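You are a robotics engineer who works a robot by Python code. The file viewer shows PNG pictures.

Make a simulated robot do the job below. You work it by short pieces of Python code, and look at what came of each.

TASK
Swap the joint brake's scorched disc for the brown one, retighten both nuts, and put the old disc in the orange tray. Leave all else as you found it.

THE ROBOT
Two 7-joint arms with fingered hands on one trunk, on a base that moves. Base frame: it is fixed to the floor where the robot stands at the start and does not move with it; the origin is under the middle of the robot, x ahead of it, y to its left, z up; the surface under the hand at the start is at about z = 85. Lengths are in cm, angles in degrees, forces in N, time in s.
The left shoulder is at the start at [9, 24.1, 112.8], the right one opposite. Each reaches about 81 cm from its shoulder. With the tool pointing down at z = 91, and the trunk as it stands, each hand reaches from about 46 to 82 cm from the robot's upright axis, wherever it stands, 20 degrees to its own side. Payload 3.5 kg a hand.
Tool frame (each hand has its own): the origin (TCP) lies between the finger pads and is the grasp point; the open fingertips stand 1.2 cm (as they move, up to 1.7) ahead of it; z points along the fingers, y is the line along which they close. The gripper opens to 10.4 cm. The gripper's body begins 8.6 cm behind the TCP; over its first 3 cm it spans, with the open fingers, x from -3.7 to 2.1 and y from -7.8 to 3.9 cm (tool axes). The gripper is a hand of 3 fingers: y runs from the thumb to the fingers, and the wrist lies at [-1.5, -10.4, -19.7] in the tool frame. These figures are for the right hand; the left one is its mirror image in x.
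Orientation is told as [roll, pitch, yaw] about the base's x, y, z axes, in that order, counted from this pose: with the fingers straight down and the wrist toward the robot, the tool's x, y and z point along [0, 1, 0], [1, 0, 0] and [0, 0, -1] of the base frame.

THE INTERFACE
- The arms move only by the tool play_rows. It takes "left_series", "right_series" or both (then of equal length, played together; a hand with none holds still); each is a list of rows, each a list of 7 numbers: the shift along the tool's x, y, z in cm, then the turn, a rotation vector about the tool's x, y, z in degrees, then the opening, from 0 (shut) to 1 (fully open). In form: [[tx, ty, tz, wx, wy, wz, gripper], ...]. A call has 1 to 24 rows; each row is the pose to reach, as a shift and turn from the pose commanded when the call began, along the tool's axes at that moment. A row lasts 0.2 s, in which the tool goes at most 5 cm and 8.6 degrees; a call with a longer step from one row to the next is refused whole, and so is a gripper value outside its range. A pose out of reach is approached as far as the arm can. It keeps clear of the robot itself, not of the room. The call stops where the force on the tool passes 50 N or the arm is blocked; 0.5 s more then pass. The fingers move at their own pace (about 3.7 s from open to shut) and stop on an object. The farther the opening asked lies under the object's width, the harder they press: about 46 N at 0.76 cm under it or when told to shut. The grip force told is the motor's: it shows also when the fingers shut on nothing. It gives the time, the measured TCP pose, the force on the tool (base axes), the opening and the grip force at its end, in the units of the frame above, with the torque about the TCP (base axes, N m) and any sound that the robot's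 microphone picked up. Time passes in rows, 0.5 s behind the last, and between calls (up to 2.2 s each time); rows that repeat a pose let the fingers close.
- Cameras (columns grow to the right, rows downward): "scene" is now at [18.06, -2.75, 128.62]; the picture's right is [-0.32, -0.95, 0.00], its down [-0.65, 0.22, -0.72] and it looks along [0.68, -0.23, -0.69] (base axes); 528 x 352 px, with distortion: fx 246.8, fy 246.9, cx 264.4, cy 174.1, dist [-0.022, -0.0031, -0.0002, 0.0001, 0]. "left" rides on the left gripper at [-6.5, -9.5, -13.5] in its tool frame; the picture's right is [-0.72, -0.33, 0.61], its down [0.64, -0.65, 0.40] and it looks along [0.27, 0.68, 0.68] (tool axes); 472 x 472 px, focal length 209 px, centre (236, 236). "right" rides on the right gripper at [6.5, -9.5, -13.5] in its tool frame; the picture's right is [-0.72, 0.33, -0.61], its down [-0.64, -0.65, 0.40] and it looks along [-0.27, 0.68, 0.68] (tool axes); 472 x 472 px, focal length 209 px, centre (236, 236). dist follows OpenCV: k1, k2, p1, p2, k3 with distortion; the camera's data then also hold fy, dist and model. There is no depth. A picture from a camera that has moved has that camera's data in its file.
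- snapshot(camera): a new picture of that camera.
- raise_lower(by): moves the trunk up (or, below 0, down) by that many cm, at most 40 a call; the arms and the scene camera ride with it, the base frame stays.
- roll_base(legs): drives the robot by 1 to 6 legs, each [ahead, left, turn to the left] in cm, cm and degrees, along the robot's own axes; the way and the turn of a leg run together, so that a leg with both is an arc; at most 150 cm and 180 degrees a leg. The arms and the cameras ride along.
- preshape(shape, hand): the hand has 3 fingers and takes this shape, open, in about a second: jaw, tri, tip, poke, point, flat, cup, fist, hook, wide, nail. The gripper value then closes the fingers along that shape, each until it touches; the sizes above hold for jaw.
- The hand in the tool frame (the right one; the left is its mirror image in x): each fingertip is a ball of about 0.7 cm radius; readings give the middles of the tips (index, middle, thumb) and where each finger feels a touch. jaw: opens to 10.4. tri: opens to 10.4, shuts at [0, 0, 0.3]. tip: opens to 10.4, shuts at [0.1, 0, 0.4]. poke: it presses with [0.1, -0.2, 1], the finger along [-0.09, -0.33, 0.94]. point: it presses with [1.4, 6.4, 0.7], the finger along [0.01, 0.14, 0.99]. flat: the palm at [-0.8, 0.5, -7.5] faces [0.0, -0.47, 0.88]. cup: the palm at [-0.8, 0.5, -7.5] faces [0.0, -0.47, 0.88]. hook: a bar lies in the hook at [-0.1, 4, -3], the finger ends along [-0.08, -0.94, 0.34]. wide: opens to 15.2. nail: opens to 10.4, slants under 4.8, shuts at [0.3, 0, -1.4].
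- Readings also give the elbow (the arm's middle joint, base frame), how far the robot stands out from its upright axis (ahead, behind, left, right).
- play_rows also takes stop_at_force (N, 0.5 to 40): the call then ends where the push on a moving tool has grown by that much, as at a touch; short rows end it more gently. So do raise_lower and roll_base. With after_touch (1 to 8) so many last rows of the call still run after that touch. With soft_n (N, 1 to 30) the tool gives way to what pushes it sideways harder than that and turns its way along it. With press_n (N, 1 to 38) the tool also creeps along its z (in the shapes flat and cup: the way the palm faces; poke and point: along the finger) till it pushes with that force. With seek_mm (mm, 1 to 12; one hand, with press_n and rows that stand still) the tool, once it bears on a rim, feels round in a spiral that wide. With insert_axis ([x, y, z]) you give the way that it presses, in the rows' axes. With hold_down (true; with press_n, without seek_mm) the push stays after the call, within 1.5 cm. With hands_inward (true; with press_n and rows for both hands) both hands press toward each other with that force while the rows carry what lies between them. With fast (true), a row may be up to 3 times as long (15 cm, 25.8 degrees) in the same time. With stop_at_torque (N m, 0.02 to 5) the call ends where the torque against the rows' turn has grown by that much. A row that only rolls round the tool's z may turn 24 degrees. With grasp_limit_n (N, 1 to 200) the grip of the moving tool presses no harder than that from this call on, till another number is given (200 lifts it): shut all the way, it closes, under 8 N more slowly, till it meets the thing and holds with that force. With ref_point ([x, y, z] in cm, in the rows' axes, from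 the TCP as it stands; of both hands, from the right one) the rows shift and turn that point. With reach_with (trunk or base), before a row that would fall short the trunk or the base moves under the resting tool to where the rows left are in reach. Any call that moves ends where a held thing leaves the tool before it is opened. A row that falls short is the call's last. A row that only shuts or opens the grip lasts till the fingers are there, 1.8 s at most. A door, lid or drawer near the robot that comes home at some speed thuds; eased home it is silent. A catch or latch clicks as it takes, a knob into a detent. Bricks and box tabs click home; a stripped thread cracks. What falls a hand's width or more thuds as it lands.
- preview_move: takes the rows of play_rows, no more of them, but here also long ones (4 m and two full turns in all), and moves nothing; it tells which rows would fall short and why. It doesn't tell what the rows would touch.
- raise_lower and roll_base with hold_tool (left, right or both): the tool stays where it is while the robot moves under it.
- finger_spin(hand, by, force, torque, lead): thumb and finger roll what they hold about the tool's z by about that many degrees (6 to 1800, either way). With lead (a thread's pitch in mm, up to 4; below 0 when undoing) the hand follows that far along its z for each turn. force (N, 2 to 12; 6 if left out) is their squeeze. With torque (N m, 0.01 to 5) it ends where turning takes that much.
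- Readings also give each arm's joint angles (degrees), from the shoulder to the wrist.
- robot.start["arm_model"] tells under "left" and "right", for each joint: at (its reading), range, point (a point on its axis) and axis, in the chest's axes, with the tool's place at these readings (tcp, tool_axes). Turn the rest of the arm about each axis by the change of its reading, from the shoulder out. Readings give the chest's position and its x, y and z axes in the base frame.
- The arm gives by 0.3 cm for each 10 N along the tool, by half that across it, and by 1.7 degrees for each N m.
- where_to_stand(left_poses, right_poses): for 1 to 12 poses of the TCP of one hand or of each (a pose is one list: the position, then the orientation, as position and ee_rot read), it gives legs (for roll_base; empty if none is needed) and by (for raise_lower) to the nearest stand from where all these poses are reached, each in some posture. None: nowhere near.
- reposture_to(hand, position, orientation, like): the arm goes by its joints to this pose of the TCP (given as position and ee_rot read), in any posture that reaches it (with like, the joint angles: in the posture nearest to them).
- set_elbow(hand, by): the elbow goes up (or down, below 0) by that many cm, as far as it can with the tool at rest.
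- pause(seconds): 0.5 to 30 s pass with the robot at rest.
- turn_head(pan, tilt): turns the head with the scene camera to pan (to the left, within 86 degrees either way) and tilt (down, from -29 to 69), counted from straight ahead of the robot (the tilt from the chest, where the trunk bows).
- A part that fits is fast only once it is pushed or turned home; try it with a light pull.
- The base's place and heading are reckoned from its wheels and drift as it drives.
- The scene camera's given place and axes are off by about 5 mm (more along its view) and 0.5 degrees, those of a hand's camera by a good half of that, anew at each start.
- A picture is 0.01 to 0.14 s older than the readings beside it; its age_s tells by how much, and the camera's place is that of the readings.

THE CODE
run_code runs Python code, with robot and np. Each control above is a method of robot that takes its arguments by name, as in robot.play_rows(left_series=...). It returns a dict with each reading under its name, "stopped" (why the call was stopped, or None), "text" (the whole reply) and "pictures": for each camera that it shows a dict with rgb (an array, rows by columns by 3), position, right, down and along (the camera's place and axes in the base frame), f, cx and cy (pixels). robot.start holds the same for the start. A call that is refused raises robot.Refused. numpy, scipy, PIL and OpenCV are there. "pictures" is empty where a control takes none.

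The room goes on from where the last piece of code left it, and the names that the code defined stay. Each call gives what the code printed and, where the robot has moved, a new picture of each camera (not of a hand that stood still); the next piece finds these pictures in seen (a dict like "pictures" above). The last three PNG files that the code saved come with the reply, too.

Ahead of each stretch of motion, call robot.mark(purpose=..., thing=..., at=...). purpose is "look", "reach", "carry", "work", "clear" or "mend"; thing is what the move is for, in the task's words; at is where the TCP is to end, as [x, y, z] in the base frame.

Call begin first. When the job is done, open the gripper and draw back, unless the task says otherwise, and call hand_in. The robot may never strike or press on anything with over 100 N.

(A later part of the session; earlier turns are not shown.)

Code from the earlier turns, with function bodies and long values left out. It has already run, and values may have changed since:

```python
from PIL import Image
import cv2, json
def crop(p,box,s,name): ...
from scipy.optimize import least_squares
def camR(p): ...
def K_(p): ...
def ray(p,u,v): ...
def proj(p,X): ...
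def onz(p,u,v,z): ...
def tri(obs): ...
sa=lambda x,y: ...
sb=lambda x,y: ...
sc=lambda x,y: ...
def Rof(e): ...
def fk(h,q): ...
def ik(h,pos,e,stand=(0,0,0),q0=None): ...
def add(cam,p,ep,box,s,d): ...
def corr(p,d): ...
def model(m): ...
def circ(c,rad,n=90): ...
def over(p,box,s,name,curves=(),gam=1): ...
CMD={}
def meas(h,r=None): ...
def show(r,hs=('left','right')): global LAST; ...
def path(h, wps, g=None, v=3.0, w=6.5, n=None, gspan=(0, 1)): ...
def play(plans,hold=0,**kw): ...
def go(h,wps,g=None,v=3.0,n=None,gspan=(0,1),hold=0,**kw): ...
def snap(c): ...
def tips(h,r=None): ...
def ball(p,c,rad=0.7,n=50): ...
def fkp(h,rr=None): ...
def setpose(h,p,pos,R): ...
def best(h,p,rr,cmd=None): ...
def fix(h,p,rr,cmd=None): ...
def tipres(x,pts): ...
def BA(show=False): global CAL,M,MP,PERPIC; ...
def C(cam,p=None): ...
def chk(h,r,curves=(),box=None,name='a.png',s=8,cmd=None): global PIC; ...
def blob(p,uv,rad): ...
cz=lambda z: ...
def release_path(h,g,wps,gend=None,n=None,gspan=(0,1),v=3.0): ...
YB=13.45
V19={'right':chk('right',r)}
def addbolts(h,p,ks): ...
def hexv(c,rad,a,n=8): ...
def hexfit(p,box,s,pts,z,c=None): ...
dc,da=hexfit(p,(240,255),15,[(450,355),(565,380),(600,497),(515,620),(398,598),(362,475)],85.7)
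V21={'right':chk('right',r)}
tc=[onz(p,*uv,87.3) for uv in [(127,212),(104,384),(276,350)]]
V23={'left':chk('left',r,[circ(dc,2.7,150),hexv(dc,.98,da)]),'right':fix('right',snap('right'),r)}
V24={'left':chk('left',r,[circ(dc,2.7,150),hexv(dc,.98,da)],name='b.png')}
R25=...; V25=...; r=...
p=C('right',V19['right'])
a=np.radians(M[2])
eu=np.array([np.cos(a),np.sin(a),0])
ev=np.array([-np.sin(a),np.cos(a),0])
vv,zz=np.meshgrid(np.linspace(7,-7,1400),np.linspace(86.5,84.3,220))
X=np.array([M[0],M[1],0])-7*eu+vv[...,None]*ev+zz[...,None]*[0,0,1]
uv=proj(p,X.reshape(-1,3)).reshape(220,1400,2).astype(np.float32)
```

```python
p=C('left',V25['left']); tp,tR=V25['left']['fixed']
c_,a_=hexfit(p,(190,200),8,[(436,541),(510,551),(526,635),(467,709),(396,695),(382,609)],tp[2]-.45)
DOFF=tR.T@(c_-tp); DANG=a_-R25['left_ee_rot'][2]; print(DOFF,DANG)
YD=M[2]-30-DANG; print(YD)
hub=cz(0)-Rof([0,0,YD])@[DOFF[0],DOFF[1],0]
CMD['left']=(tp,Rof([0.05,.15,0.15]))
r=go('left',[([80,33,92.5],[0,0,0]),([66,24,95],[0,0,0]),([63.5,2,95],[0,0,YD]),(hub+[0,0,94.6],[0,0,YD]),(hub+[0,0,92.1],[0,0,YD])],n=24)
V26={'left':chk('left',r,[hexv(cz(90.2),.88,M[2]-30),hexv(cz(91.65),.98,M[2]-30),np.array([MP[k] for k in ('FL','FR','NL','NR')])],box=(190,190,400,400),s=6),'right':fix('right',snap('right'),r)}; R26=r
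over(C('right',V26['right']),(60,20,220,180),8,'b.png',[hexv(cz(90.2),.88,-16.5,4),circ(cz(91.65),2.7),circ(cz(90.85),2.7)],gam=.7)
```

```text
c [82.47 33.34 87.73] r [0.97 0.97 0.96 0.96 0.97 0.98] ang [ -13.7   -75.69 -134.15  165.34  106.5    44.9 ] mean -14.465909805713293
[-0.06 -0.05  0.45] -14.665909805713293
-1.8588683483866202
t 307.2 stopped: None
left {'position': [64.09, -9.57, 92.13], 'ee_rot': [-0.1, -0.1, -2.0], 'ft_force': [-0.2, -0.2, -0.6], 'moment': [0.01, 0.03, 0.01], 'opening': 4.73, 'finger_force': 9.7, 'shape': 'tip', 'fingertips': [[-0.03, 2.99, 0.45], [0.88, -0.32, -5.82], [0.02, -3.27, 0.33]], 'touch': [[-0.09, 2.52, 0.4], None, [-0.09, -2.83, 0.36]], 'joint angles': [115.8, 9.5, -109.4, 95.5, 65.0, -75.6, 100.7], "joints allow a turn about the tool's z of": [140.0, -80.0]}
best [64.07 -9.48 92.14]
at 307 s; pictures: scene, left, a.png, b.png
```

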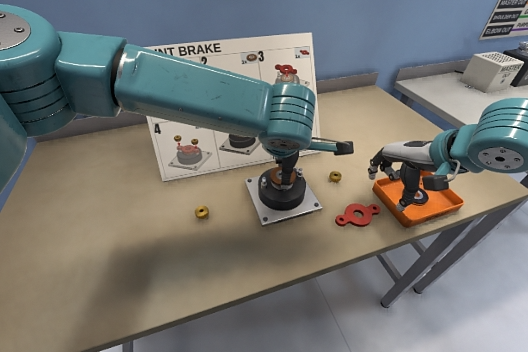

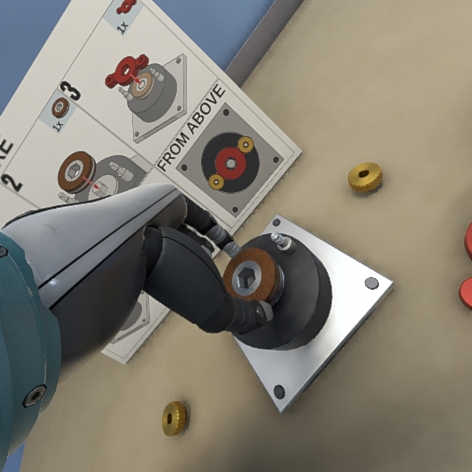

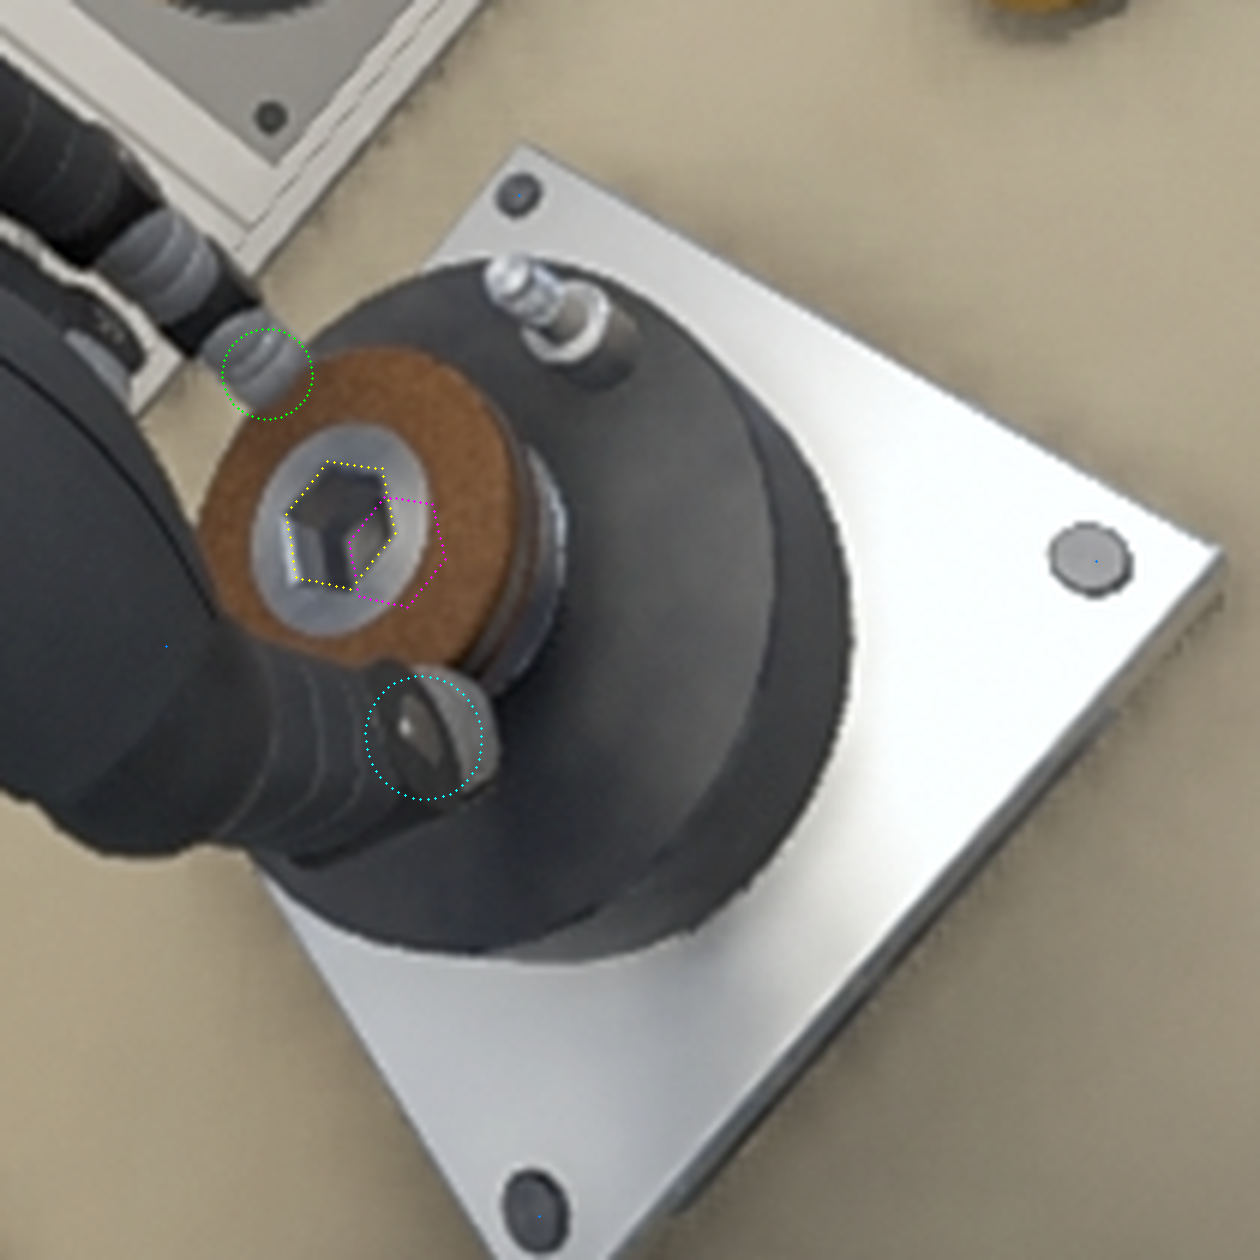

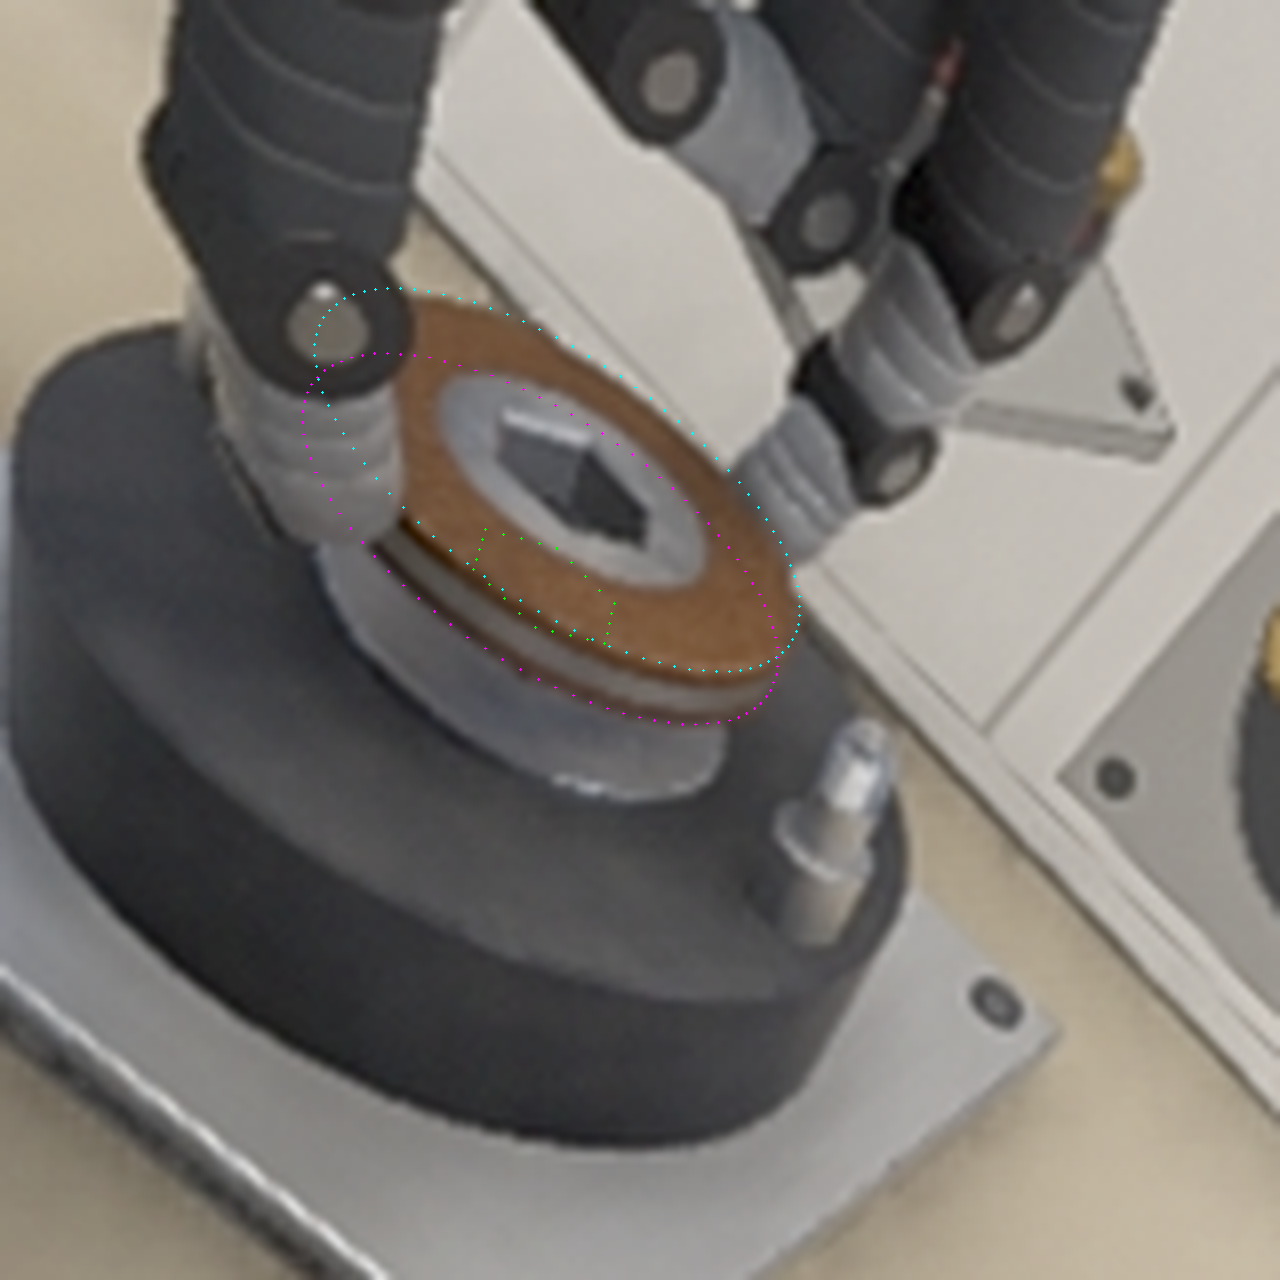

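```python
add('left',V26['left'],1,(190,190),6,dict(FR=(518,194),NR=(1091,560),NL=(535,1211)))
addbolts('right',V26['right'],dict(NL=11,NR=8,FR=5))
BA(); c=MP['red']
def edgefit(p,c0,rad,chan,sign,rng=.3,n=72,mask=None):
    # radial edge search round a horizontal circle; returns image points
    g=cv2.GaussianBlur(chan(p['rgb'].astype(np.float32)),(0,0),.5); out=[]
    rs=np.linspace(rad-rng,rad+rng,41)
    for a in np.linspace(0,2*np.pi,n,endpoint=False):
        if mask and not mask(np.degrees(a)): continue
        X=np.array(c0)+rs[:,None]*[np.cos(a),np.sin(a),0]; uv=proj(p,X)
        from scipy.ndimage import map_coordinates
        v=map_coordinates(g,[uv[:,1],uv[:,0]],order=3); d=sign*np.gradient(v); i=int(np.argmax(d))
        if 0<i<40: out.append(uv[i])
    return np.array(out)
def circfit(obs,c0,rad):
    def f(x): return np.concatenate([[np.linalg.norm(onz(p,u,v,x[2])[:2]-x[:2])-x[3] for u,v in e] for p,e in obs])
    s=least_squares(f,np.r_[c0,rad],loss='soft_l1',f_scale=.03); print('circle',s.x,'rms',s.fun.std()); return s.x
pl,pr=C('left',V26['left']),C('right',V26['right'])
lum=lambda a:a[...,1]*.4+a[...,2]*.6
ob=[(p,edgefit(p,cz(91.65),1.62,lum,-1)) for p in (pl,pr)]
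x=circfit(ob,cz(91.65),1.62); print('disc - hub',x[:2]-c[:2])
hexfit(pl,(190,190),6,[(327,463),(383,471),(395,535),(351,591),(297,581),(286,516)],x[2])
print(onz(pl,190+349/6-.5,190+540/6-.5,90.2)-cz(90.2))
```

```text
NL [12.76 90.38] [14.12 91.64]
NR [127.68 184.84] [128.05 185.44]
FR [183.8  144.29] [184.06 144.95]
model [64.09 -9.55 13.49  5.89 86.1   4.19 92.84 91.16] 
 sd [0.04 0.03 0.09 0.01 0.11 0.01 0.11 0.11] rms 0.40032847818462036
{'scene': array([ 0.01,  0.58, -0.04, -0.21, -0.21, -0.  ]), 'right': array([ 0.13,  0.03, -0.21, -0.19,  0.1 ,  0.05]), 'left': array([-0.02,  0.15,  0.17, -0.04,  0.11, -0.19])} [0.05 0.02 0.11]
{'nL': array([63.11, -5.47, 92.84]), 'nR': array([ 65.07, -13.62,  92.84]), 'red': array([64.09, -9.55, 91.16]), 'cBR': array([ 78.1 , -22.52,  85.52]), 'cBL': array([71.5 , 18.87, 84.66]), 'cTR': array([ 93.1 , -19.95, 111.4 ])}
circle [63.9  -9.6  91.85  1.49] rms 0.02339077259036938
disc - hub [-0.19 -0.06]
c [63.86 -9.64 91.85] r [0.98 0.97 0.96 0.96 0.97 0.98] ang [ -15.64  -77.24 -136.36  163.87  105.18   43.37] mean -16.13960546810573
[0.6  0.58 0.  ]
at 307 s; pictures: none, as the robot has not moved
```

```python
t0=CMD['left'][0]+[.16,.05,0]
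robot.mark(purpose='carry',thing='brown disc',at=[64.22,-9.45,90.65])
r=go('left',[(t0+[0,0,-.4],[0,0,YD-.2]),(t0+[0,0,-1.8],[0,0,YD-.2])],n=9,stop_at_force=3)
V27={'left':chk('left',r,[circ(cz(90.35),2.7),hexv(cz(90.35),.98,M[2]-30),np.array([MP[k] for k in ('FL','FR','NL','NR')])],box=(190,190,400,400),s=6),'right':fix('right',snap('right'),r)}; R27=r
pr=dict(C('right',V26['right'])); pr['rgb']=V27['right']['rgb']
over(pr,(60,20,220,180),8,'b.png',[hexv(cz(90.35),.98,-16.5,4),circ(cz(90.35),2.7),circ(cz(89.55),2.7)],gam=.7)
```

```text
t 309.6 stopped: stopped in row 9 (left hand): the force on the tool changed by as much as was asked; the commanded pose now lies on the row's line, as far along as the tool got
left {'position': [64.38, -9.46, 90.72], 'ee_rot': [-0.1, -0.1, -2.0], 'ft_force': [0.6, 0.0, 0.6], 'moment': [0.02, -0.03, 0.01], 'opening': 4.74, 'finger_force': 10.0, 'shape': 'tip', 'fingertips': [[-0.03, 2.99, 0.45], [0.88, -0.32, -5.82], [-0.01, -3.37, 0.25]], 'touch': [[-0.02, 2.6, 0.4], None, [-0.1, -2.75, 0.28]], 'joint angles': [114.1, 9.3, -110.2, 95.0, 63.1, -74.9, 101.3], "joints allow a turn about the tool's z of": [140.0, -80.0]}
stopped in row 9 (left hand) : the force on the tool changed by as much as was asked; the commanded pose now lies on the row's line, as far along as the tool got
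best [64.3  -9.46 90.67]
at 310 s; pictures: scene, left, a.png, b.png
```

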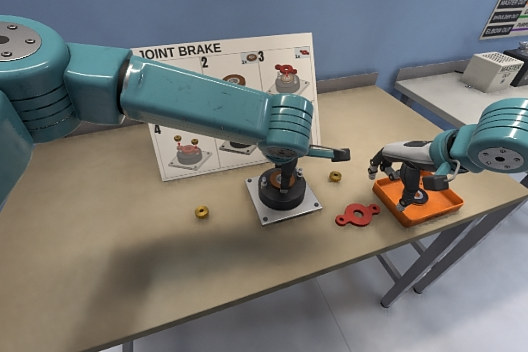

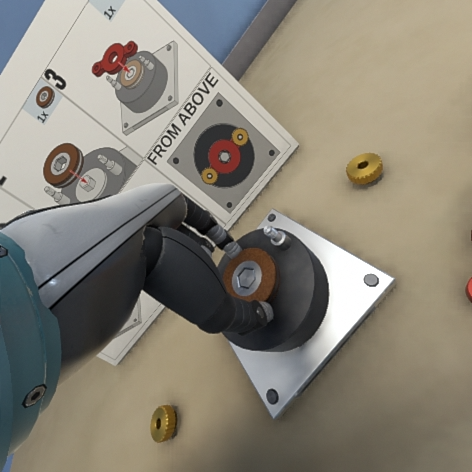

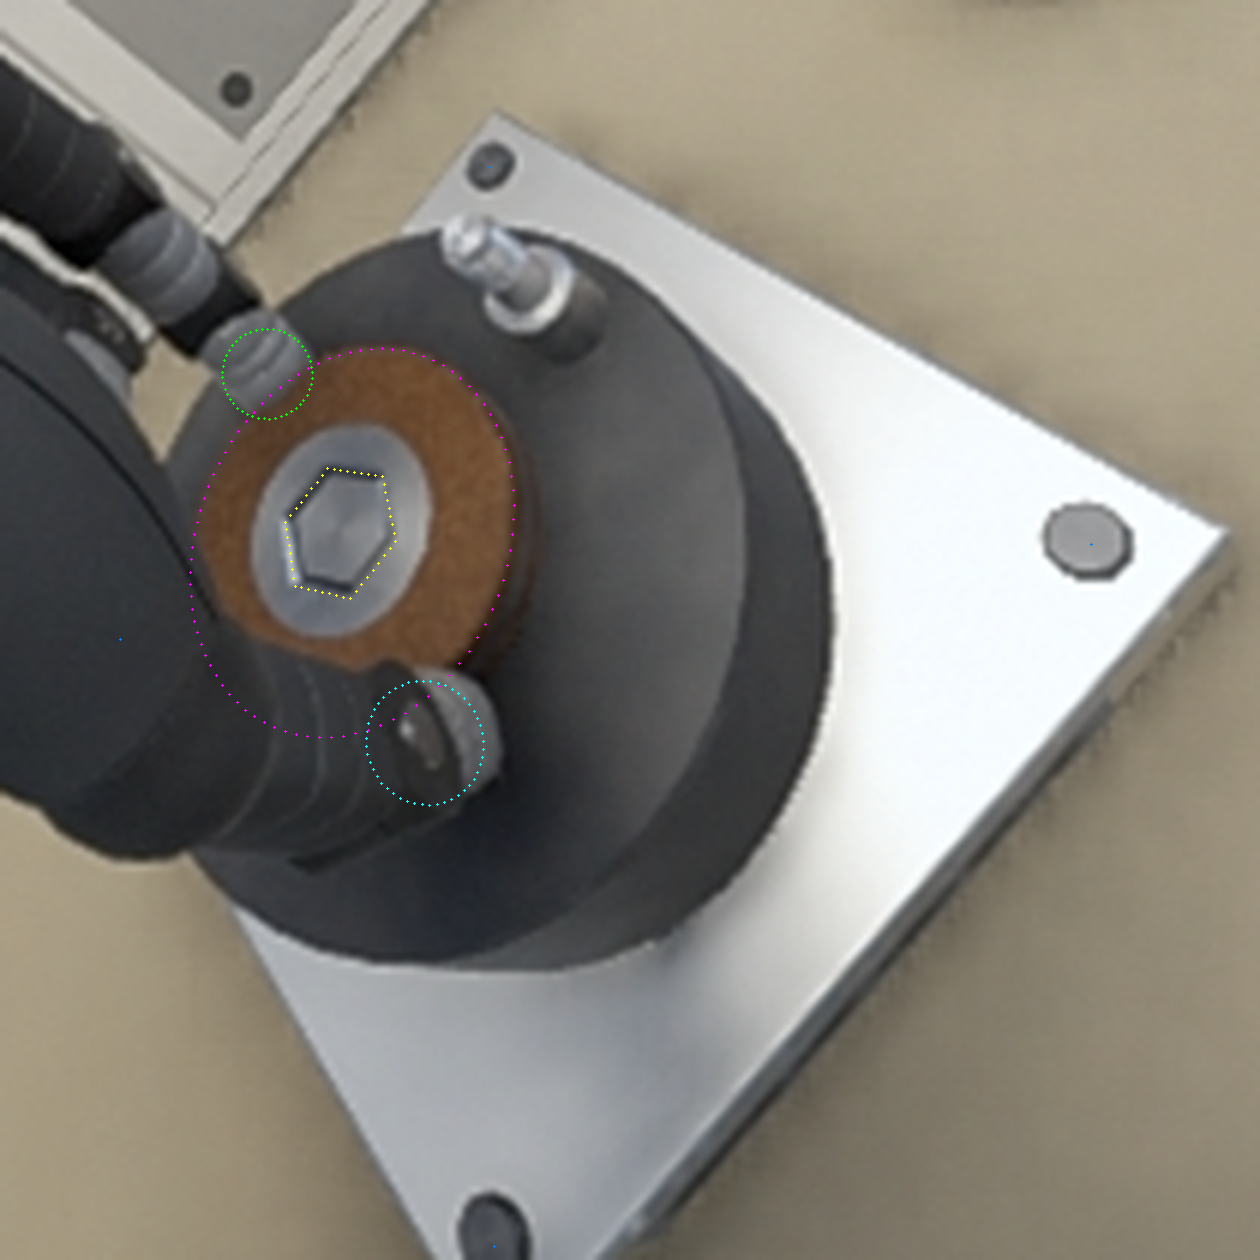

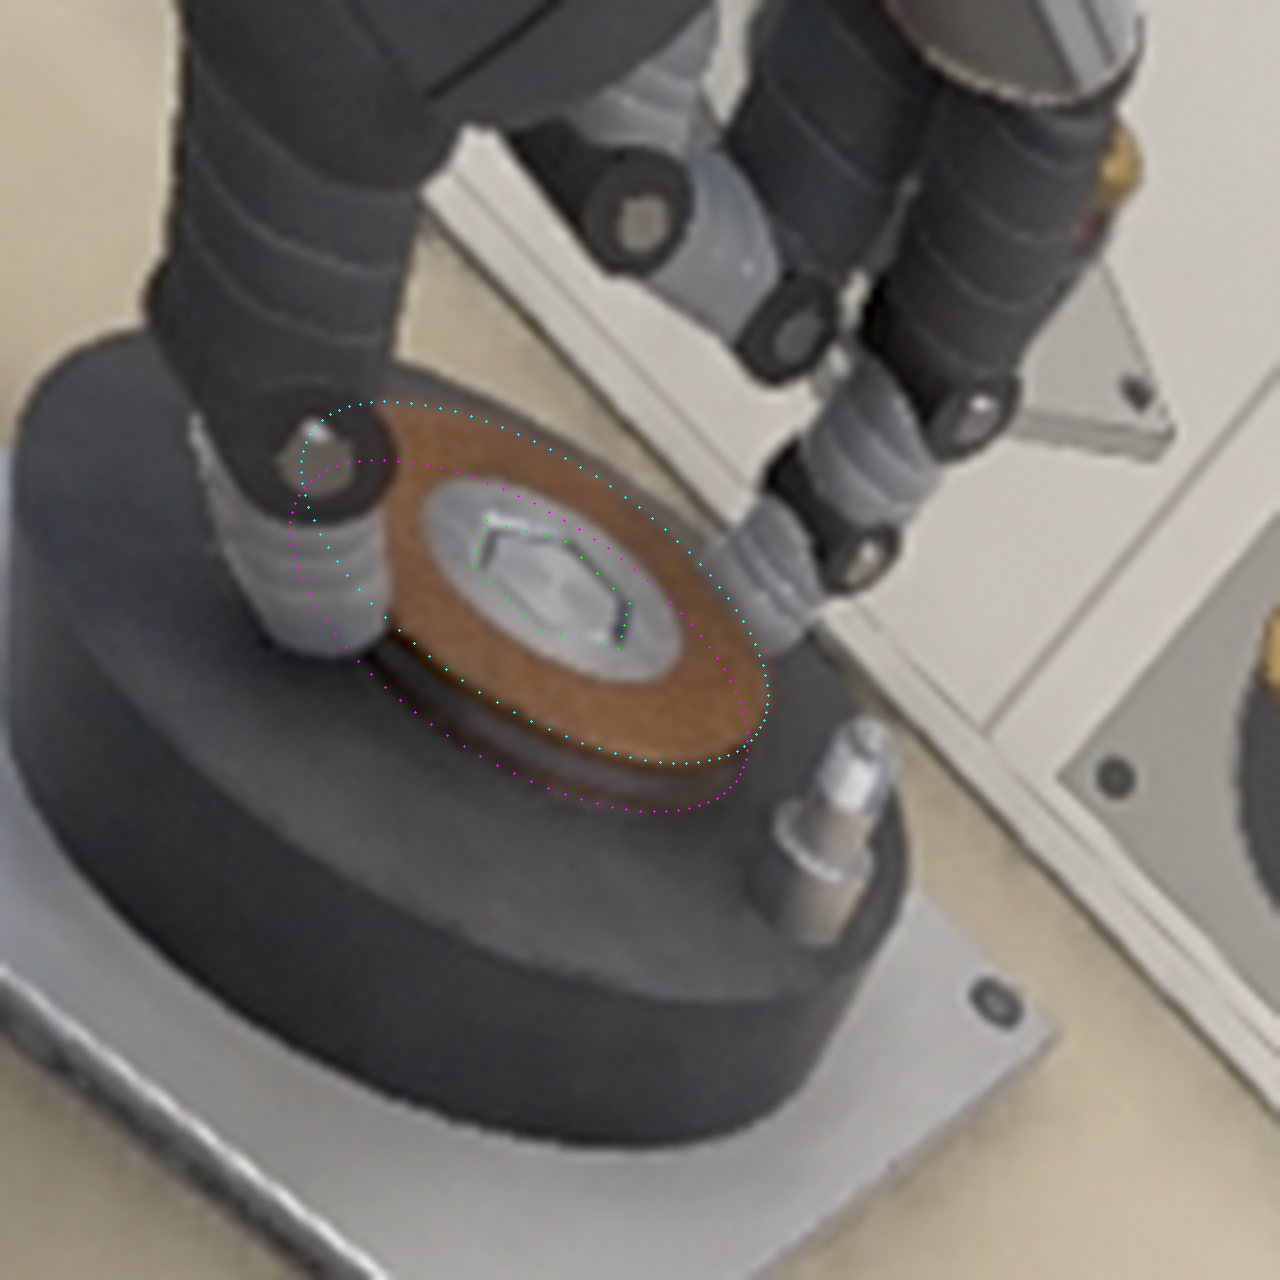

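```python
add('left',V27['left'],1,(190,190),6,dict(FR=(490,166),NR=(1087,541),NL=(494,1238)))
pr=C('right',V26['right'])
crop(pr,(95,215,215,315),10,'a.png')
redc=lambda a:a[...,0]-a[...,1]*1.2
def circ2(p,c0,rad,chan,sign,z,rng=.35,mask=None):
    c0=np.array([c0[0],c0[1],z])
    for it in range(2):
        e=edgefit(p,c0,rad,chan,sign,rng=rng,mask=mask); X=np.array([onz(p,u,v,z)[:2] for u,v in e])
        s=least_squares(lambda x:np.linalg.norm(X-x[:2],axis=1)-x[2],np.r_[c0[:2],rad],loss='soft_l1',f_scale=.02); c0=np.r_[s.x[:2],z]; rad=s.x[2]
    print('circ',c0,round(rad,3),'rms',round(s.fun.std(),3),len(X)); return c0
pc=circ2(pr,onz(pr,158.5,266,85.8),1.05,redc,1,85.8)
pc2=circ2(pr,pc,2.8,redc,-1,85.8,mask=lambda a:a<60 or a>330 or 150<a<240)
print(onz(pr,120,239,85.75),onz(pr,192,288.5,85.75))
```

```text
circ [ 56.66 -25.1   85.8 ] 1.007 rms 0.02 72
circ [ 56.65 -25.12  85.8 ] 2.836 rms 0.05 36
[ 55.55 -20.97  85.75] [ 57.79 -29.11  85.75]
at 310 s; pictures: a.png
```

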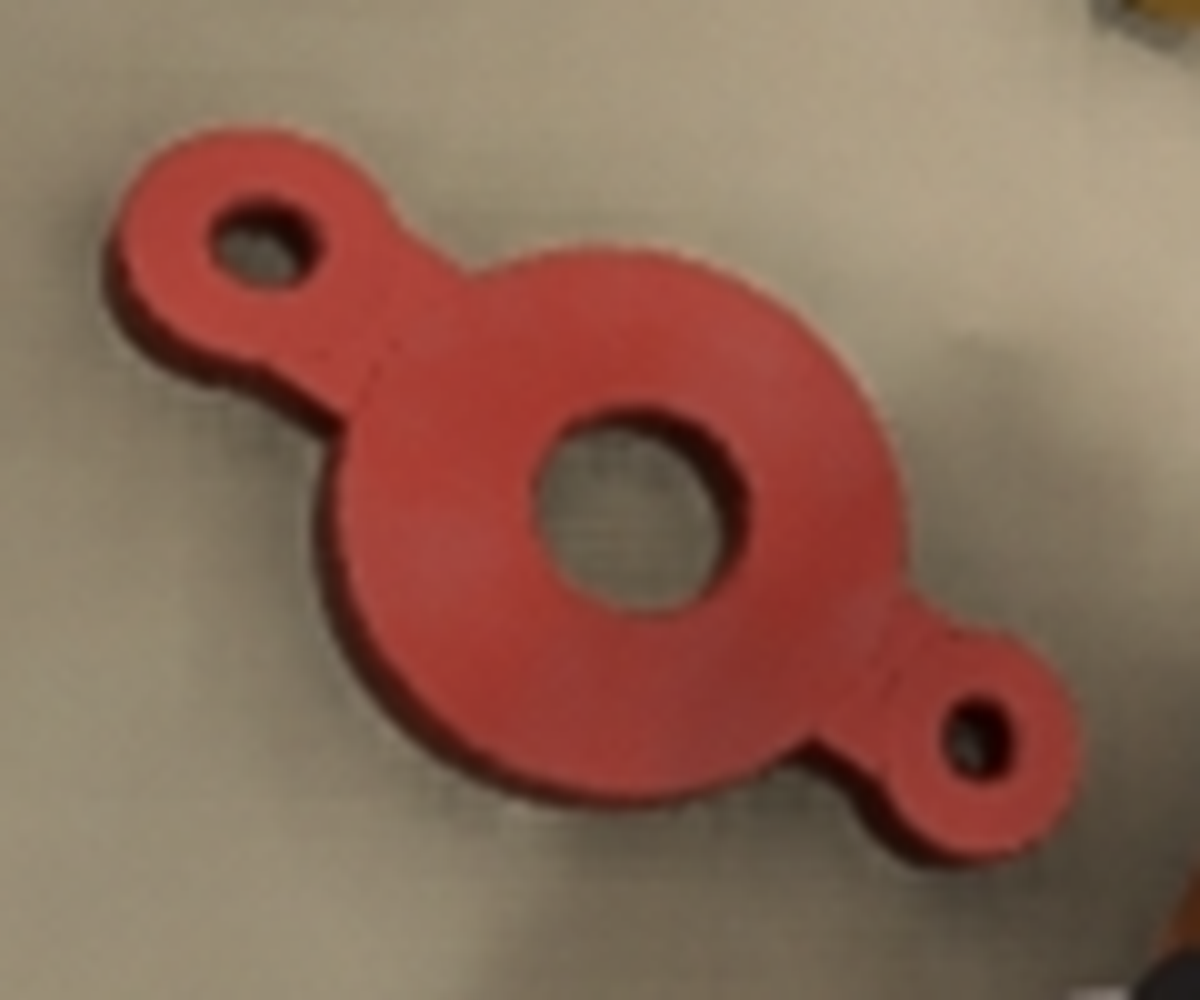

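```python
h1=onz(pr,95+26.7-.5,215+24.4-.5,85.75); h2=onz(pr,95+97.8-.5,215+74-.5,85.75); d=h1-h2; YP=np.degrees(np.arctan2(-d[0],d[1])); print(h1,h2,YP,np.linalg.norm(d))
CMD['left']=(np.array([64.27,-9.46,90.66]),Rof([0,0,-2]))
CMD['right']=(V26['right']['fixed'][0],Rof([0,0,13.5]))
robot.mark(purpose='clear',thing='brown disc',at=[60,14,93])
r=play({'left':release_path('left',.68,[([64.27,-9.46,94.8],[0,0,-2]),([62,3,95],[0,0,-13]),([60,14,93],[0,0,-22])],gend=.42,n=14,gspan=(.4,1))})
robot.mark(purpose='reach',thing='red pressure plate',at=[56.75,-25.08,86.15])
r=go('right',[([56.8,-25.4,89.3],[0,0,YP]),([56.75,-25.08,86.6],[0,0,YP])],n=6)
V28={'right':chk('right',r,[circ(pc,2.8),circ(pc,1.03),circ(h1,.45,30)]),'left':fix('left',snap('left'),r)}; R28=r
```

```text
[ 55.64 -21.02  85.75] [ 57.82 -29.14  85.75] 15.02741626836807 8.40502266414097
t 313.9 stopped: None
left {'position': [59.95, 13.95, 92.91], 'ee_rot': [-0.1, -0.3, -22.3], 'ft_force': [-0.5, -0.2, 0.5], 'moment': [-0.02, 0.02, -0.02], 'opening': 4.47, 'finger_force': 0.0, 'shape': 'tip', 'fingertips': [[-0.02, 2.94, 0.46], [0.86, -0.41, -4.68], [-0.04, -2.98, 0.34]], 'joint angles': [123.9, 64.1, -116.9, 132.1, 59.0, -59.5, 66.1], "joints allow a turn about the tool's z of": [220.0, -130.0]}
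t 315.7 stopped: None
right {'position': [56.73, -25.12, 86.74], 'ee_rot': [-0.2, 0.0, 15.0], 'ft_force': [0.0, 0.0, 0.1], 'moment': [-0.02, 0.0, 0.0], 'opening': 7.27, 'finger_force': 0.0, 'shape': 'tip', 'fingertips': [[0.05, 4.26, 0.42], [-0.92, -0.38, -4.86], [-0.11, -4.4, 0.32]], 'joint angles': [89.0, 53.0, -89.0, 119.3, 51.9, -59.6, 49.8], "joints allow a turn about the tool's z of": [130.0, -200.0]}
best [ 56.78 -25.15  86.62]
at 316 s; pictures: scene, right, left, a.png
```

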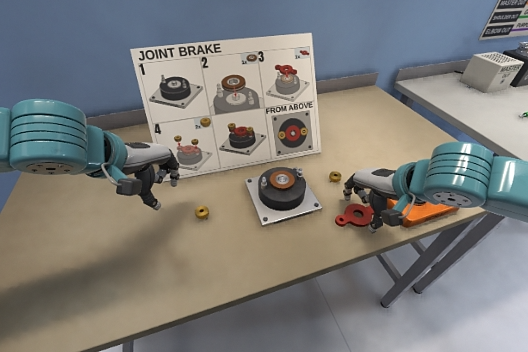

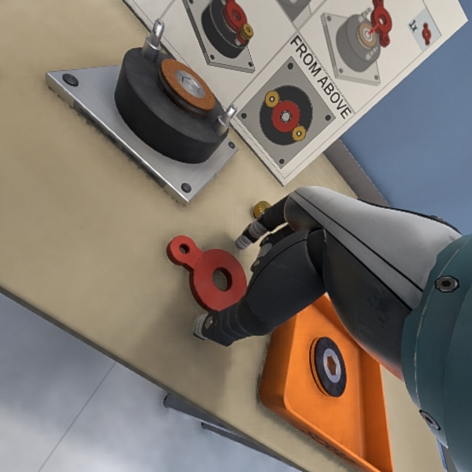

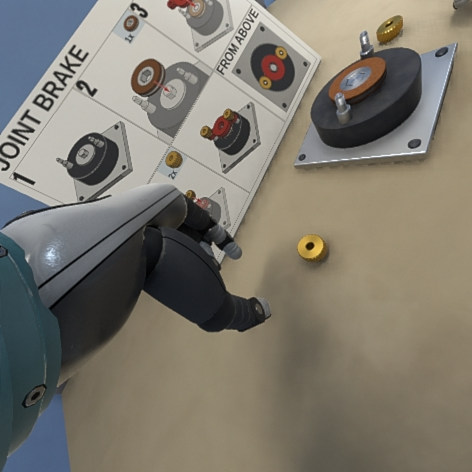

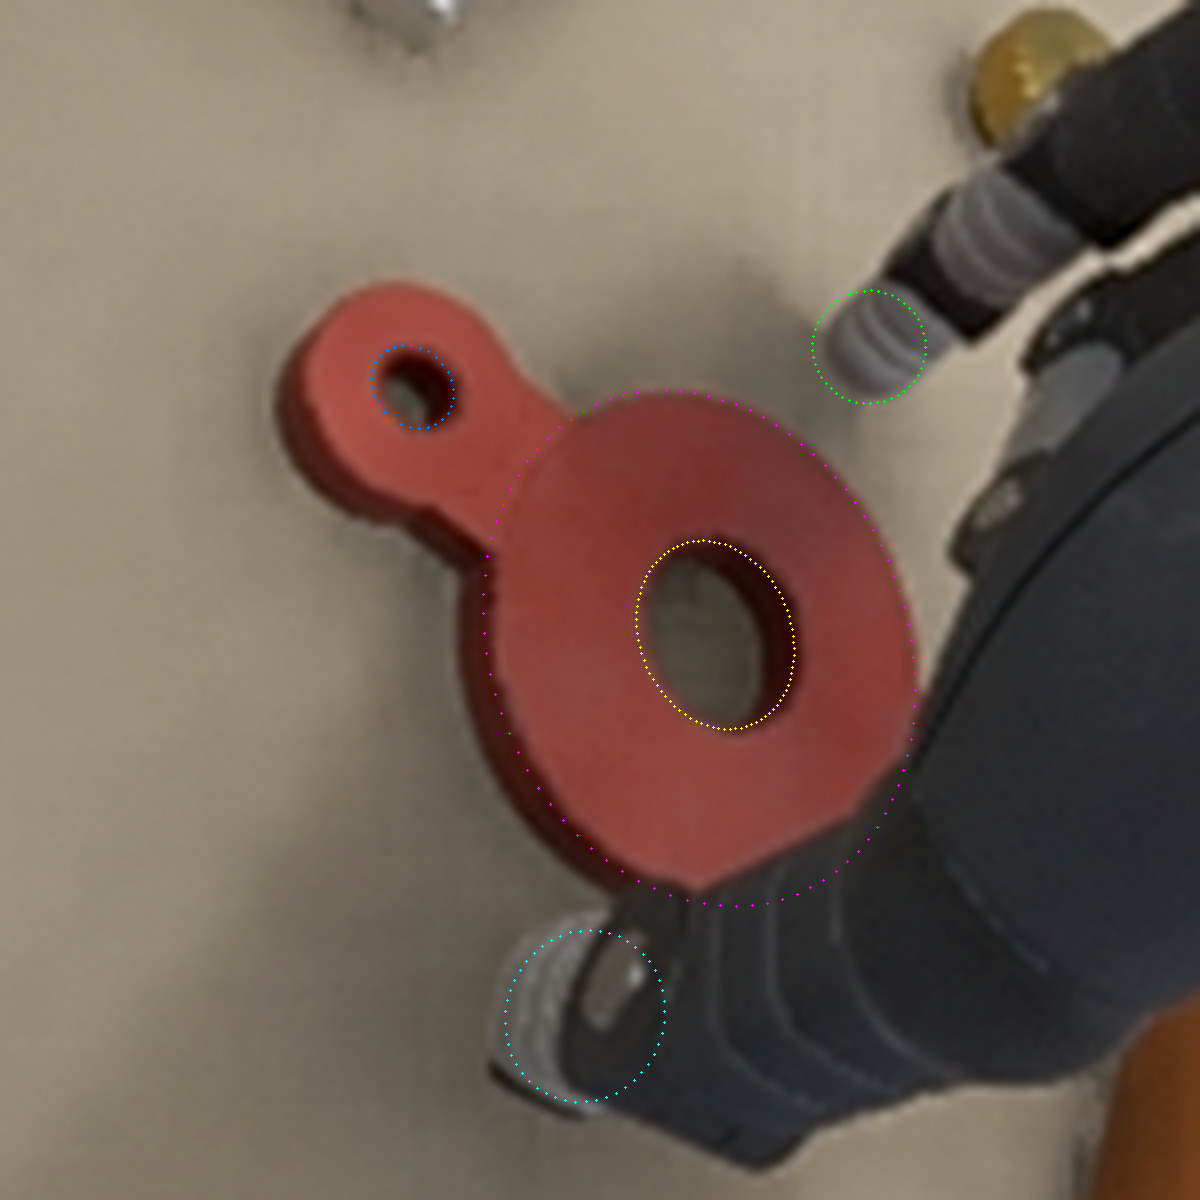

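```python
r=go('right',[([56.75,-25.08,85.7],[0,0,YP])],n=4,stop_at_force=2.5)
r=go('right',[(CMD['right'][0],r['right_ee_rot'])],g=0.44,n=1,hold=3,grasp_limit_n=10)
V29={'right':chk('right',r,[circ(pc,2.8),circ(pc,1.03),circ(h1,.45,30)],name='b.png')}; R29=r
CMD['right']=V29['right']['fixed']
if r['right_finger_force']>6 and r['right_opening']>4.7:
    robot.mark(purpose='carry',thing='red pressure plate',at=[64.2,-9.53,91.5])
    r=go('right',[(CMD['right'][0]+[0,0,3.5],[0,0,YP]),([58.5,-22.5,94.2],[0,0,YB]),([63.5,-11,94.6],[0,0,YB]),([64.2,-9.53,93.9],[0,0,YB])],n=14)
    V30={'right':chk('right',r,[np.array([MP[k] for k in ('FL','FR','NL','NR')])]),'left':fix('left',snap('left'),r)}; R30=r
    crop(V30['left'],(290,10,450,170),8,'c.png')
```

```text
t 317.1 stopped: stopped in row 4 (right hand): the force on the tool changed by as much as was asked; the commanded pose now lies on the row's line, as far along as the tool got
right {'position': [56.82, -25.05, 86.14], 'ee_rot': [-0.2, -0.1, 15.0], 'ft_force': [-0.3, 0.3, 0.7], 'moment': [0.0, -0.01, 0.04], 'opening': 7.26, 'finger_force': 0.2, 'shape': 'tip', 'fingertips': [[0.05, 4.26, 0.42], [-0.92, -0.38, -4.86], [0.05, -4.42, 0.28]], 'touch': [[0.26, 4.84, 1.11], None, None], 'joint angles': [88.3, 52.9, -89.1, 119.1, 51.1, -59.2, 50.0], "joints allow a turn about the tool's z of": [130.0, -200.0]}
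stopped in row 4 (right hand) : the force on the tool changed by as much as was asked; the commanded pose now lies on the row's line, as far along as the tool got
t 318.6 stopped: None
right {'position': [56.84, -25.03, 86.19], 'ee_rot': [0.0, -0.2, 15.1], 'ft_force': [0.8, 0.8, 2.8], 'mean force': [0.3, 0.01, 1.18], 'moment': [0.01, -0.01, 0.01], 'opening': 5.04, 'finger_force': 9.6, 'shape': 'tip', 'fingertips': [[0.01, 3.2, 0.43], [-0.91, -0.38, -5.5], [-0.01, -3.42, 0.3]], 'touch': [[-0.03, 2.89, 0.5], None, [-0.07, -2.93, 0.37]], 'joint angles': [88.3, 52.9, -89.1, 119.1, 51.0, -59.1, 50.0], "joints allow a turn about the tool's z of": [130.0, -200.0]}
best [ 56.88 -25.04  86.15]
t 321.8 stopped: None
right {'position': [64.22, -9.51, 93.74], 'ee_rot': [0.1, 0.2, 13.5], 'ft_force': [0.5, -0.5, -0.2], 'moment': [-0.01, 0.0, -0.01], 'opening': 4.99, 'finger_force': 10.4, 'shape': 'tip', 'fingertips': [[0.01, 3.2, 0.43], [-0.9, -0.28, -5.78], [-0.01, -3.42, 0.3]], 'touch': [[0.03, 2.61, 0.34], None, [-0.02, -2.87, 0.4]], 'joint angles': [98.4, 20.2, -85.8, 98.1, 57.4, -72.5, 57.9], "joints allow a turn about the tool's z of": [110.0, -110.0]}
best [64.16 -9.55 93.69]
at 322 s; pictures: scene, right, b.png, a.png, c.png
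```

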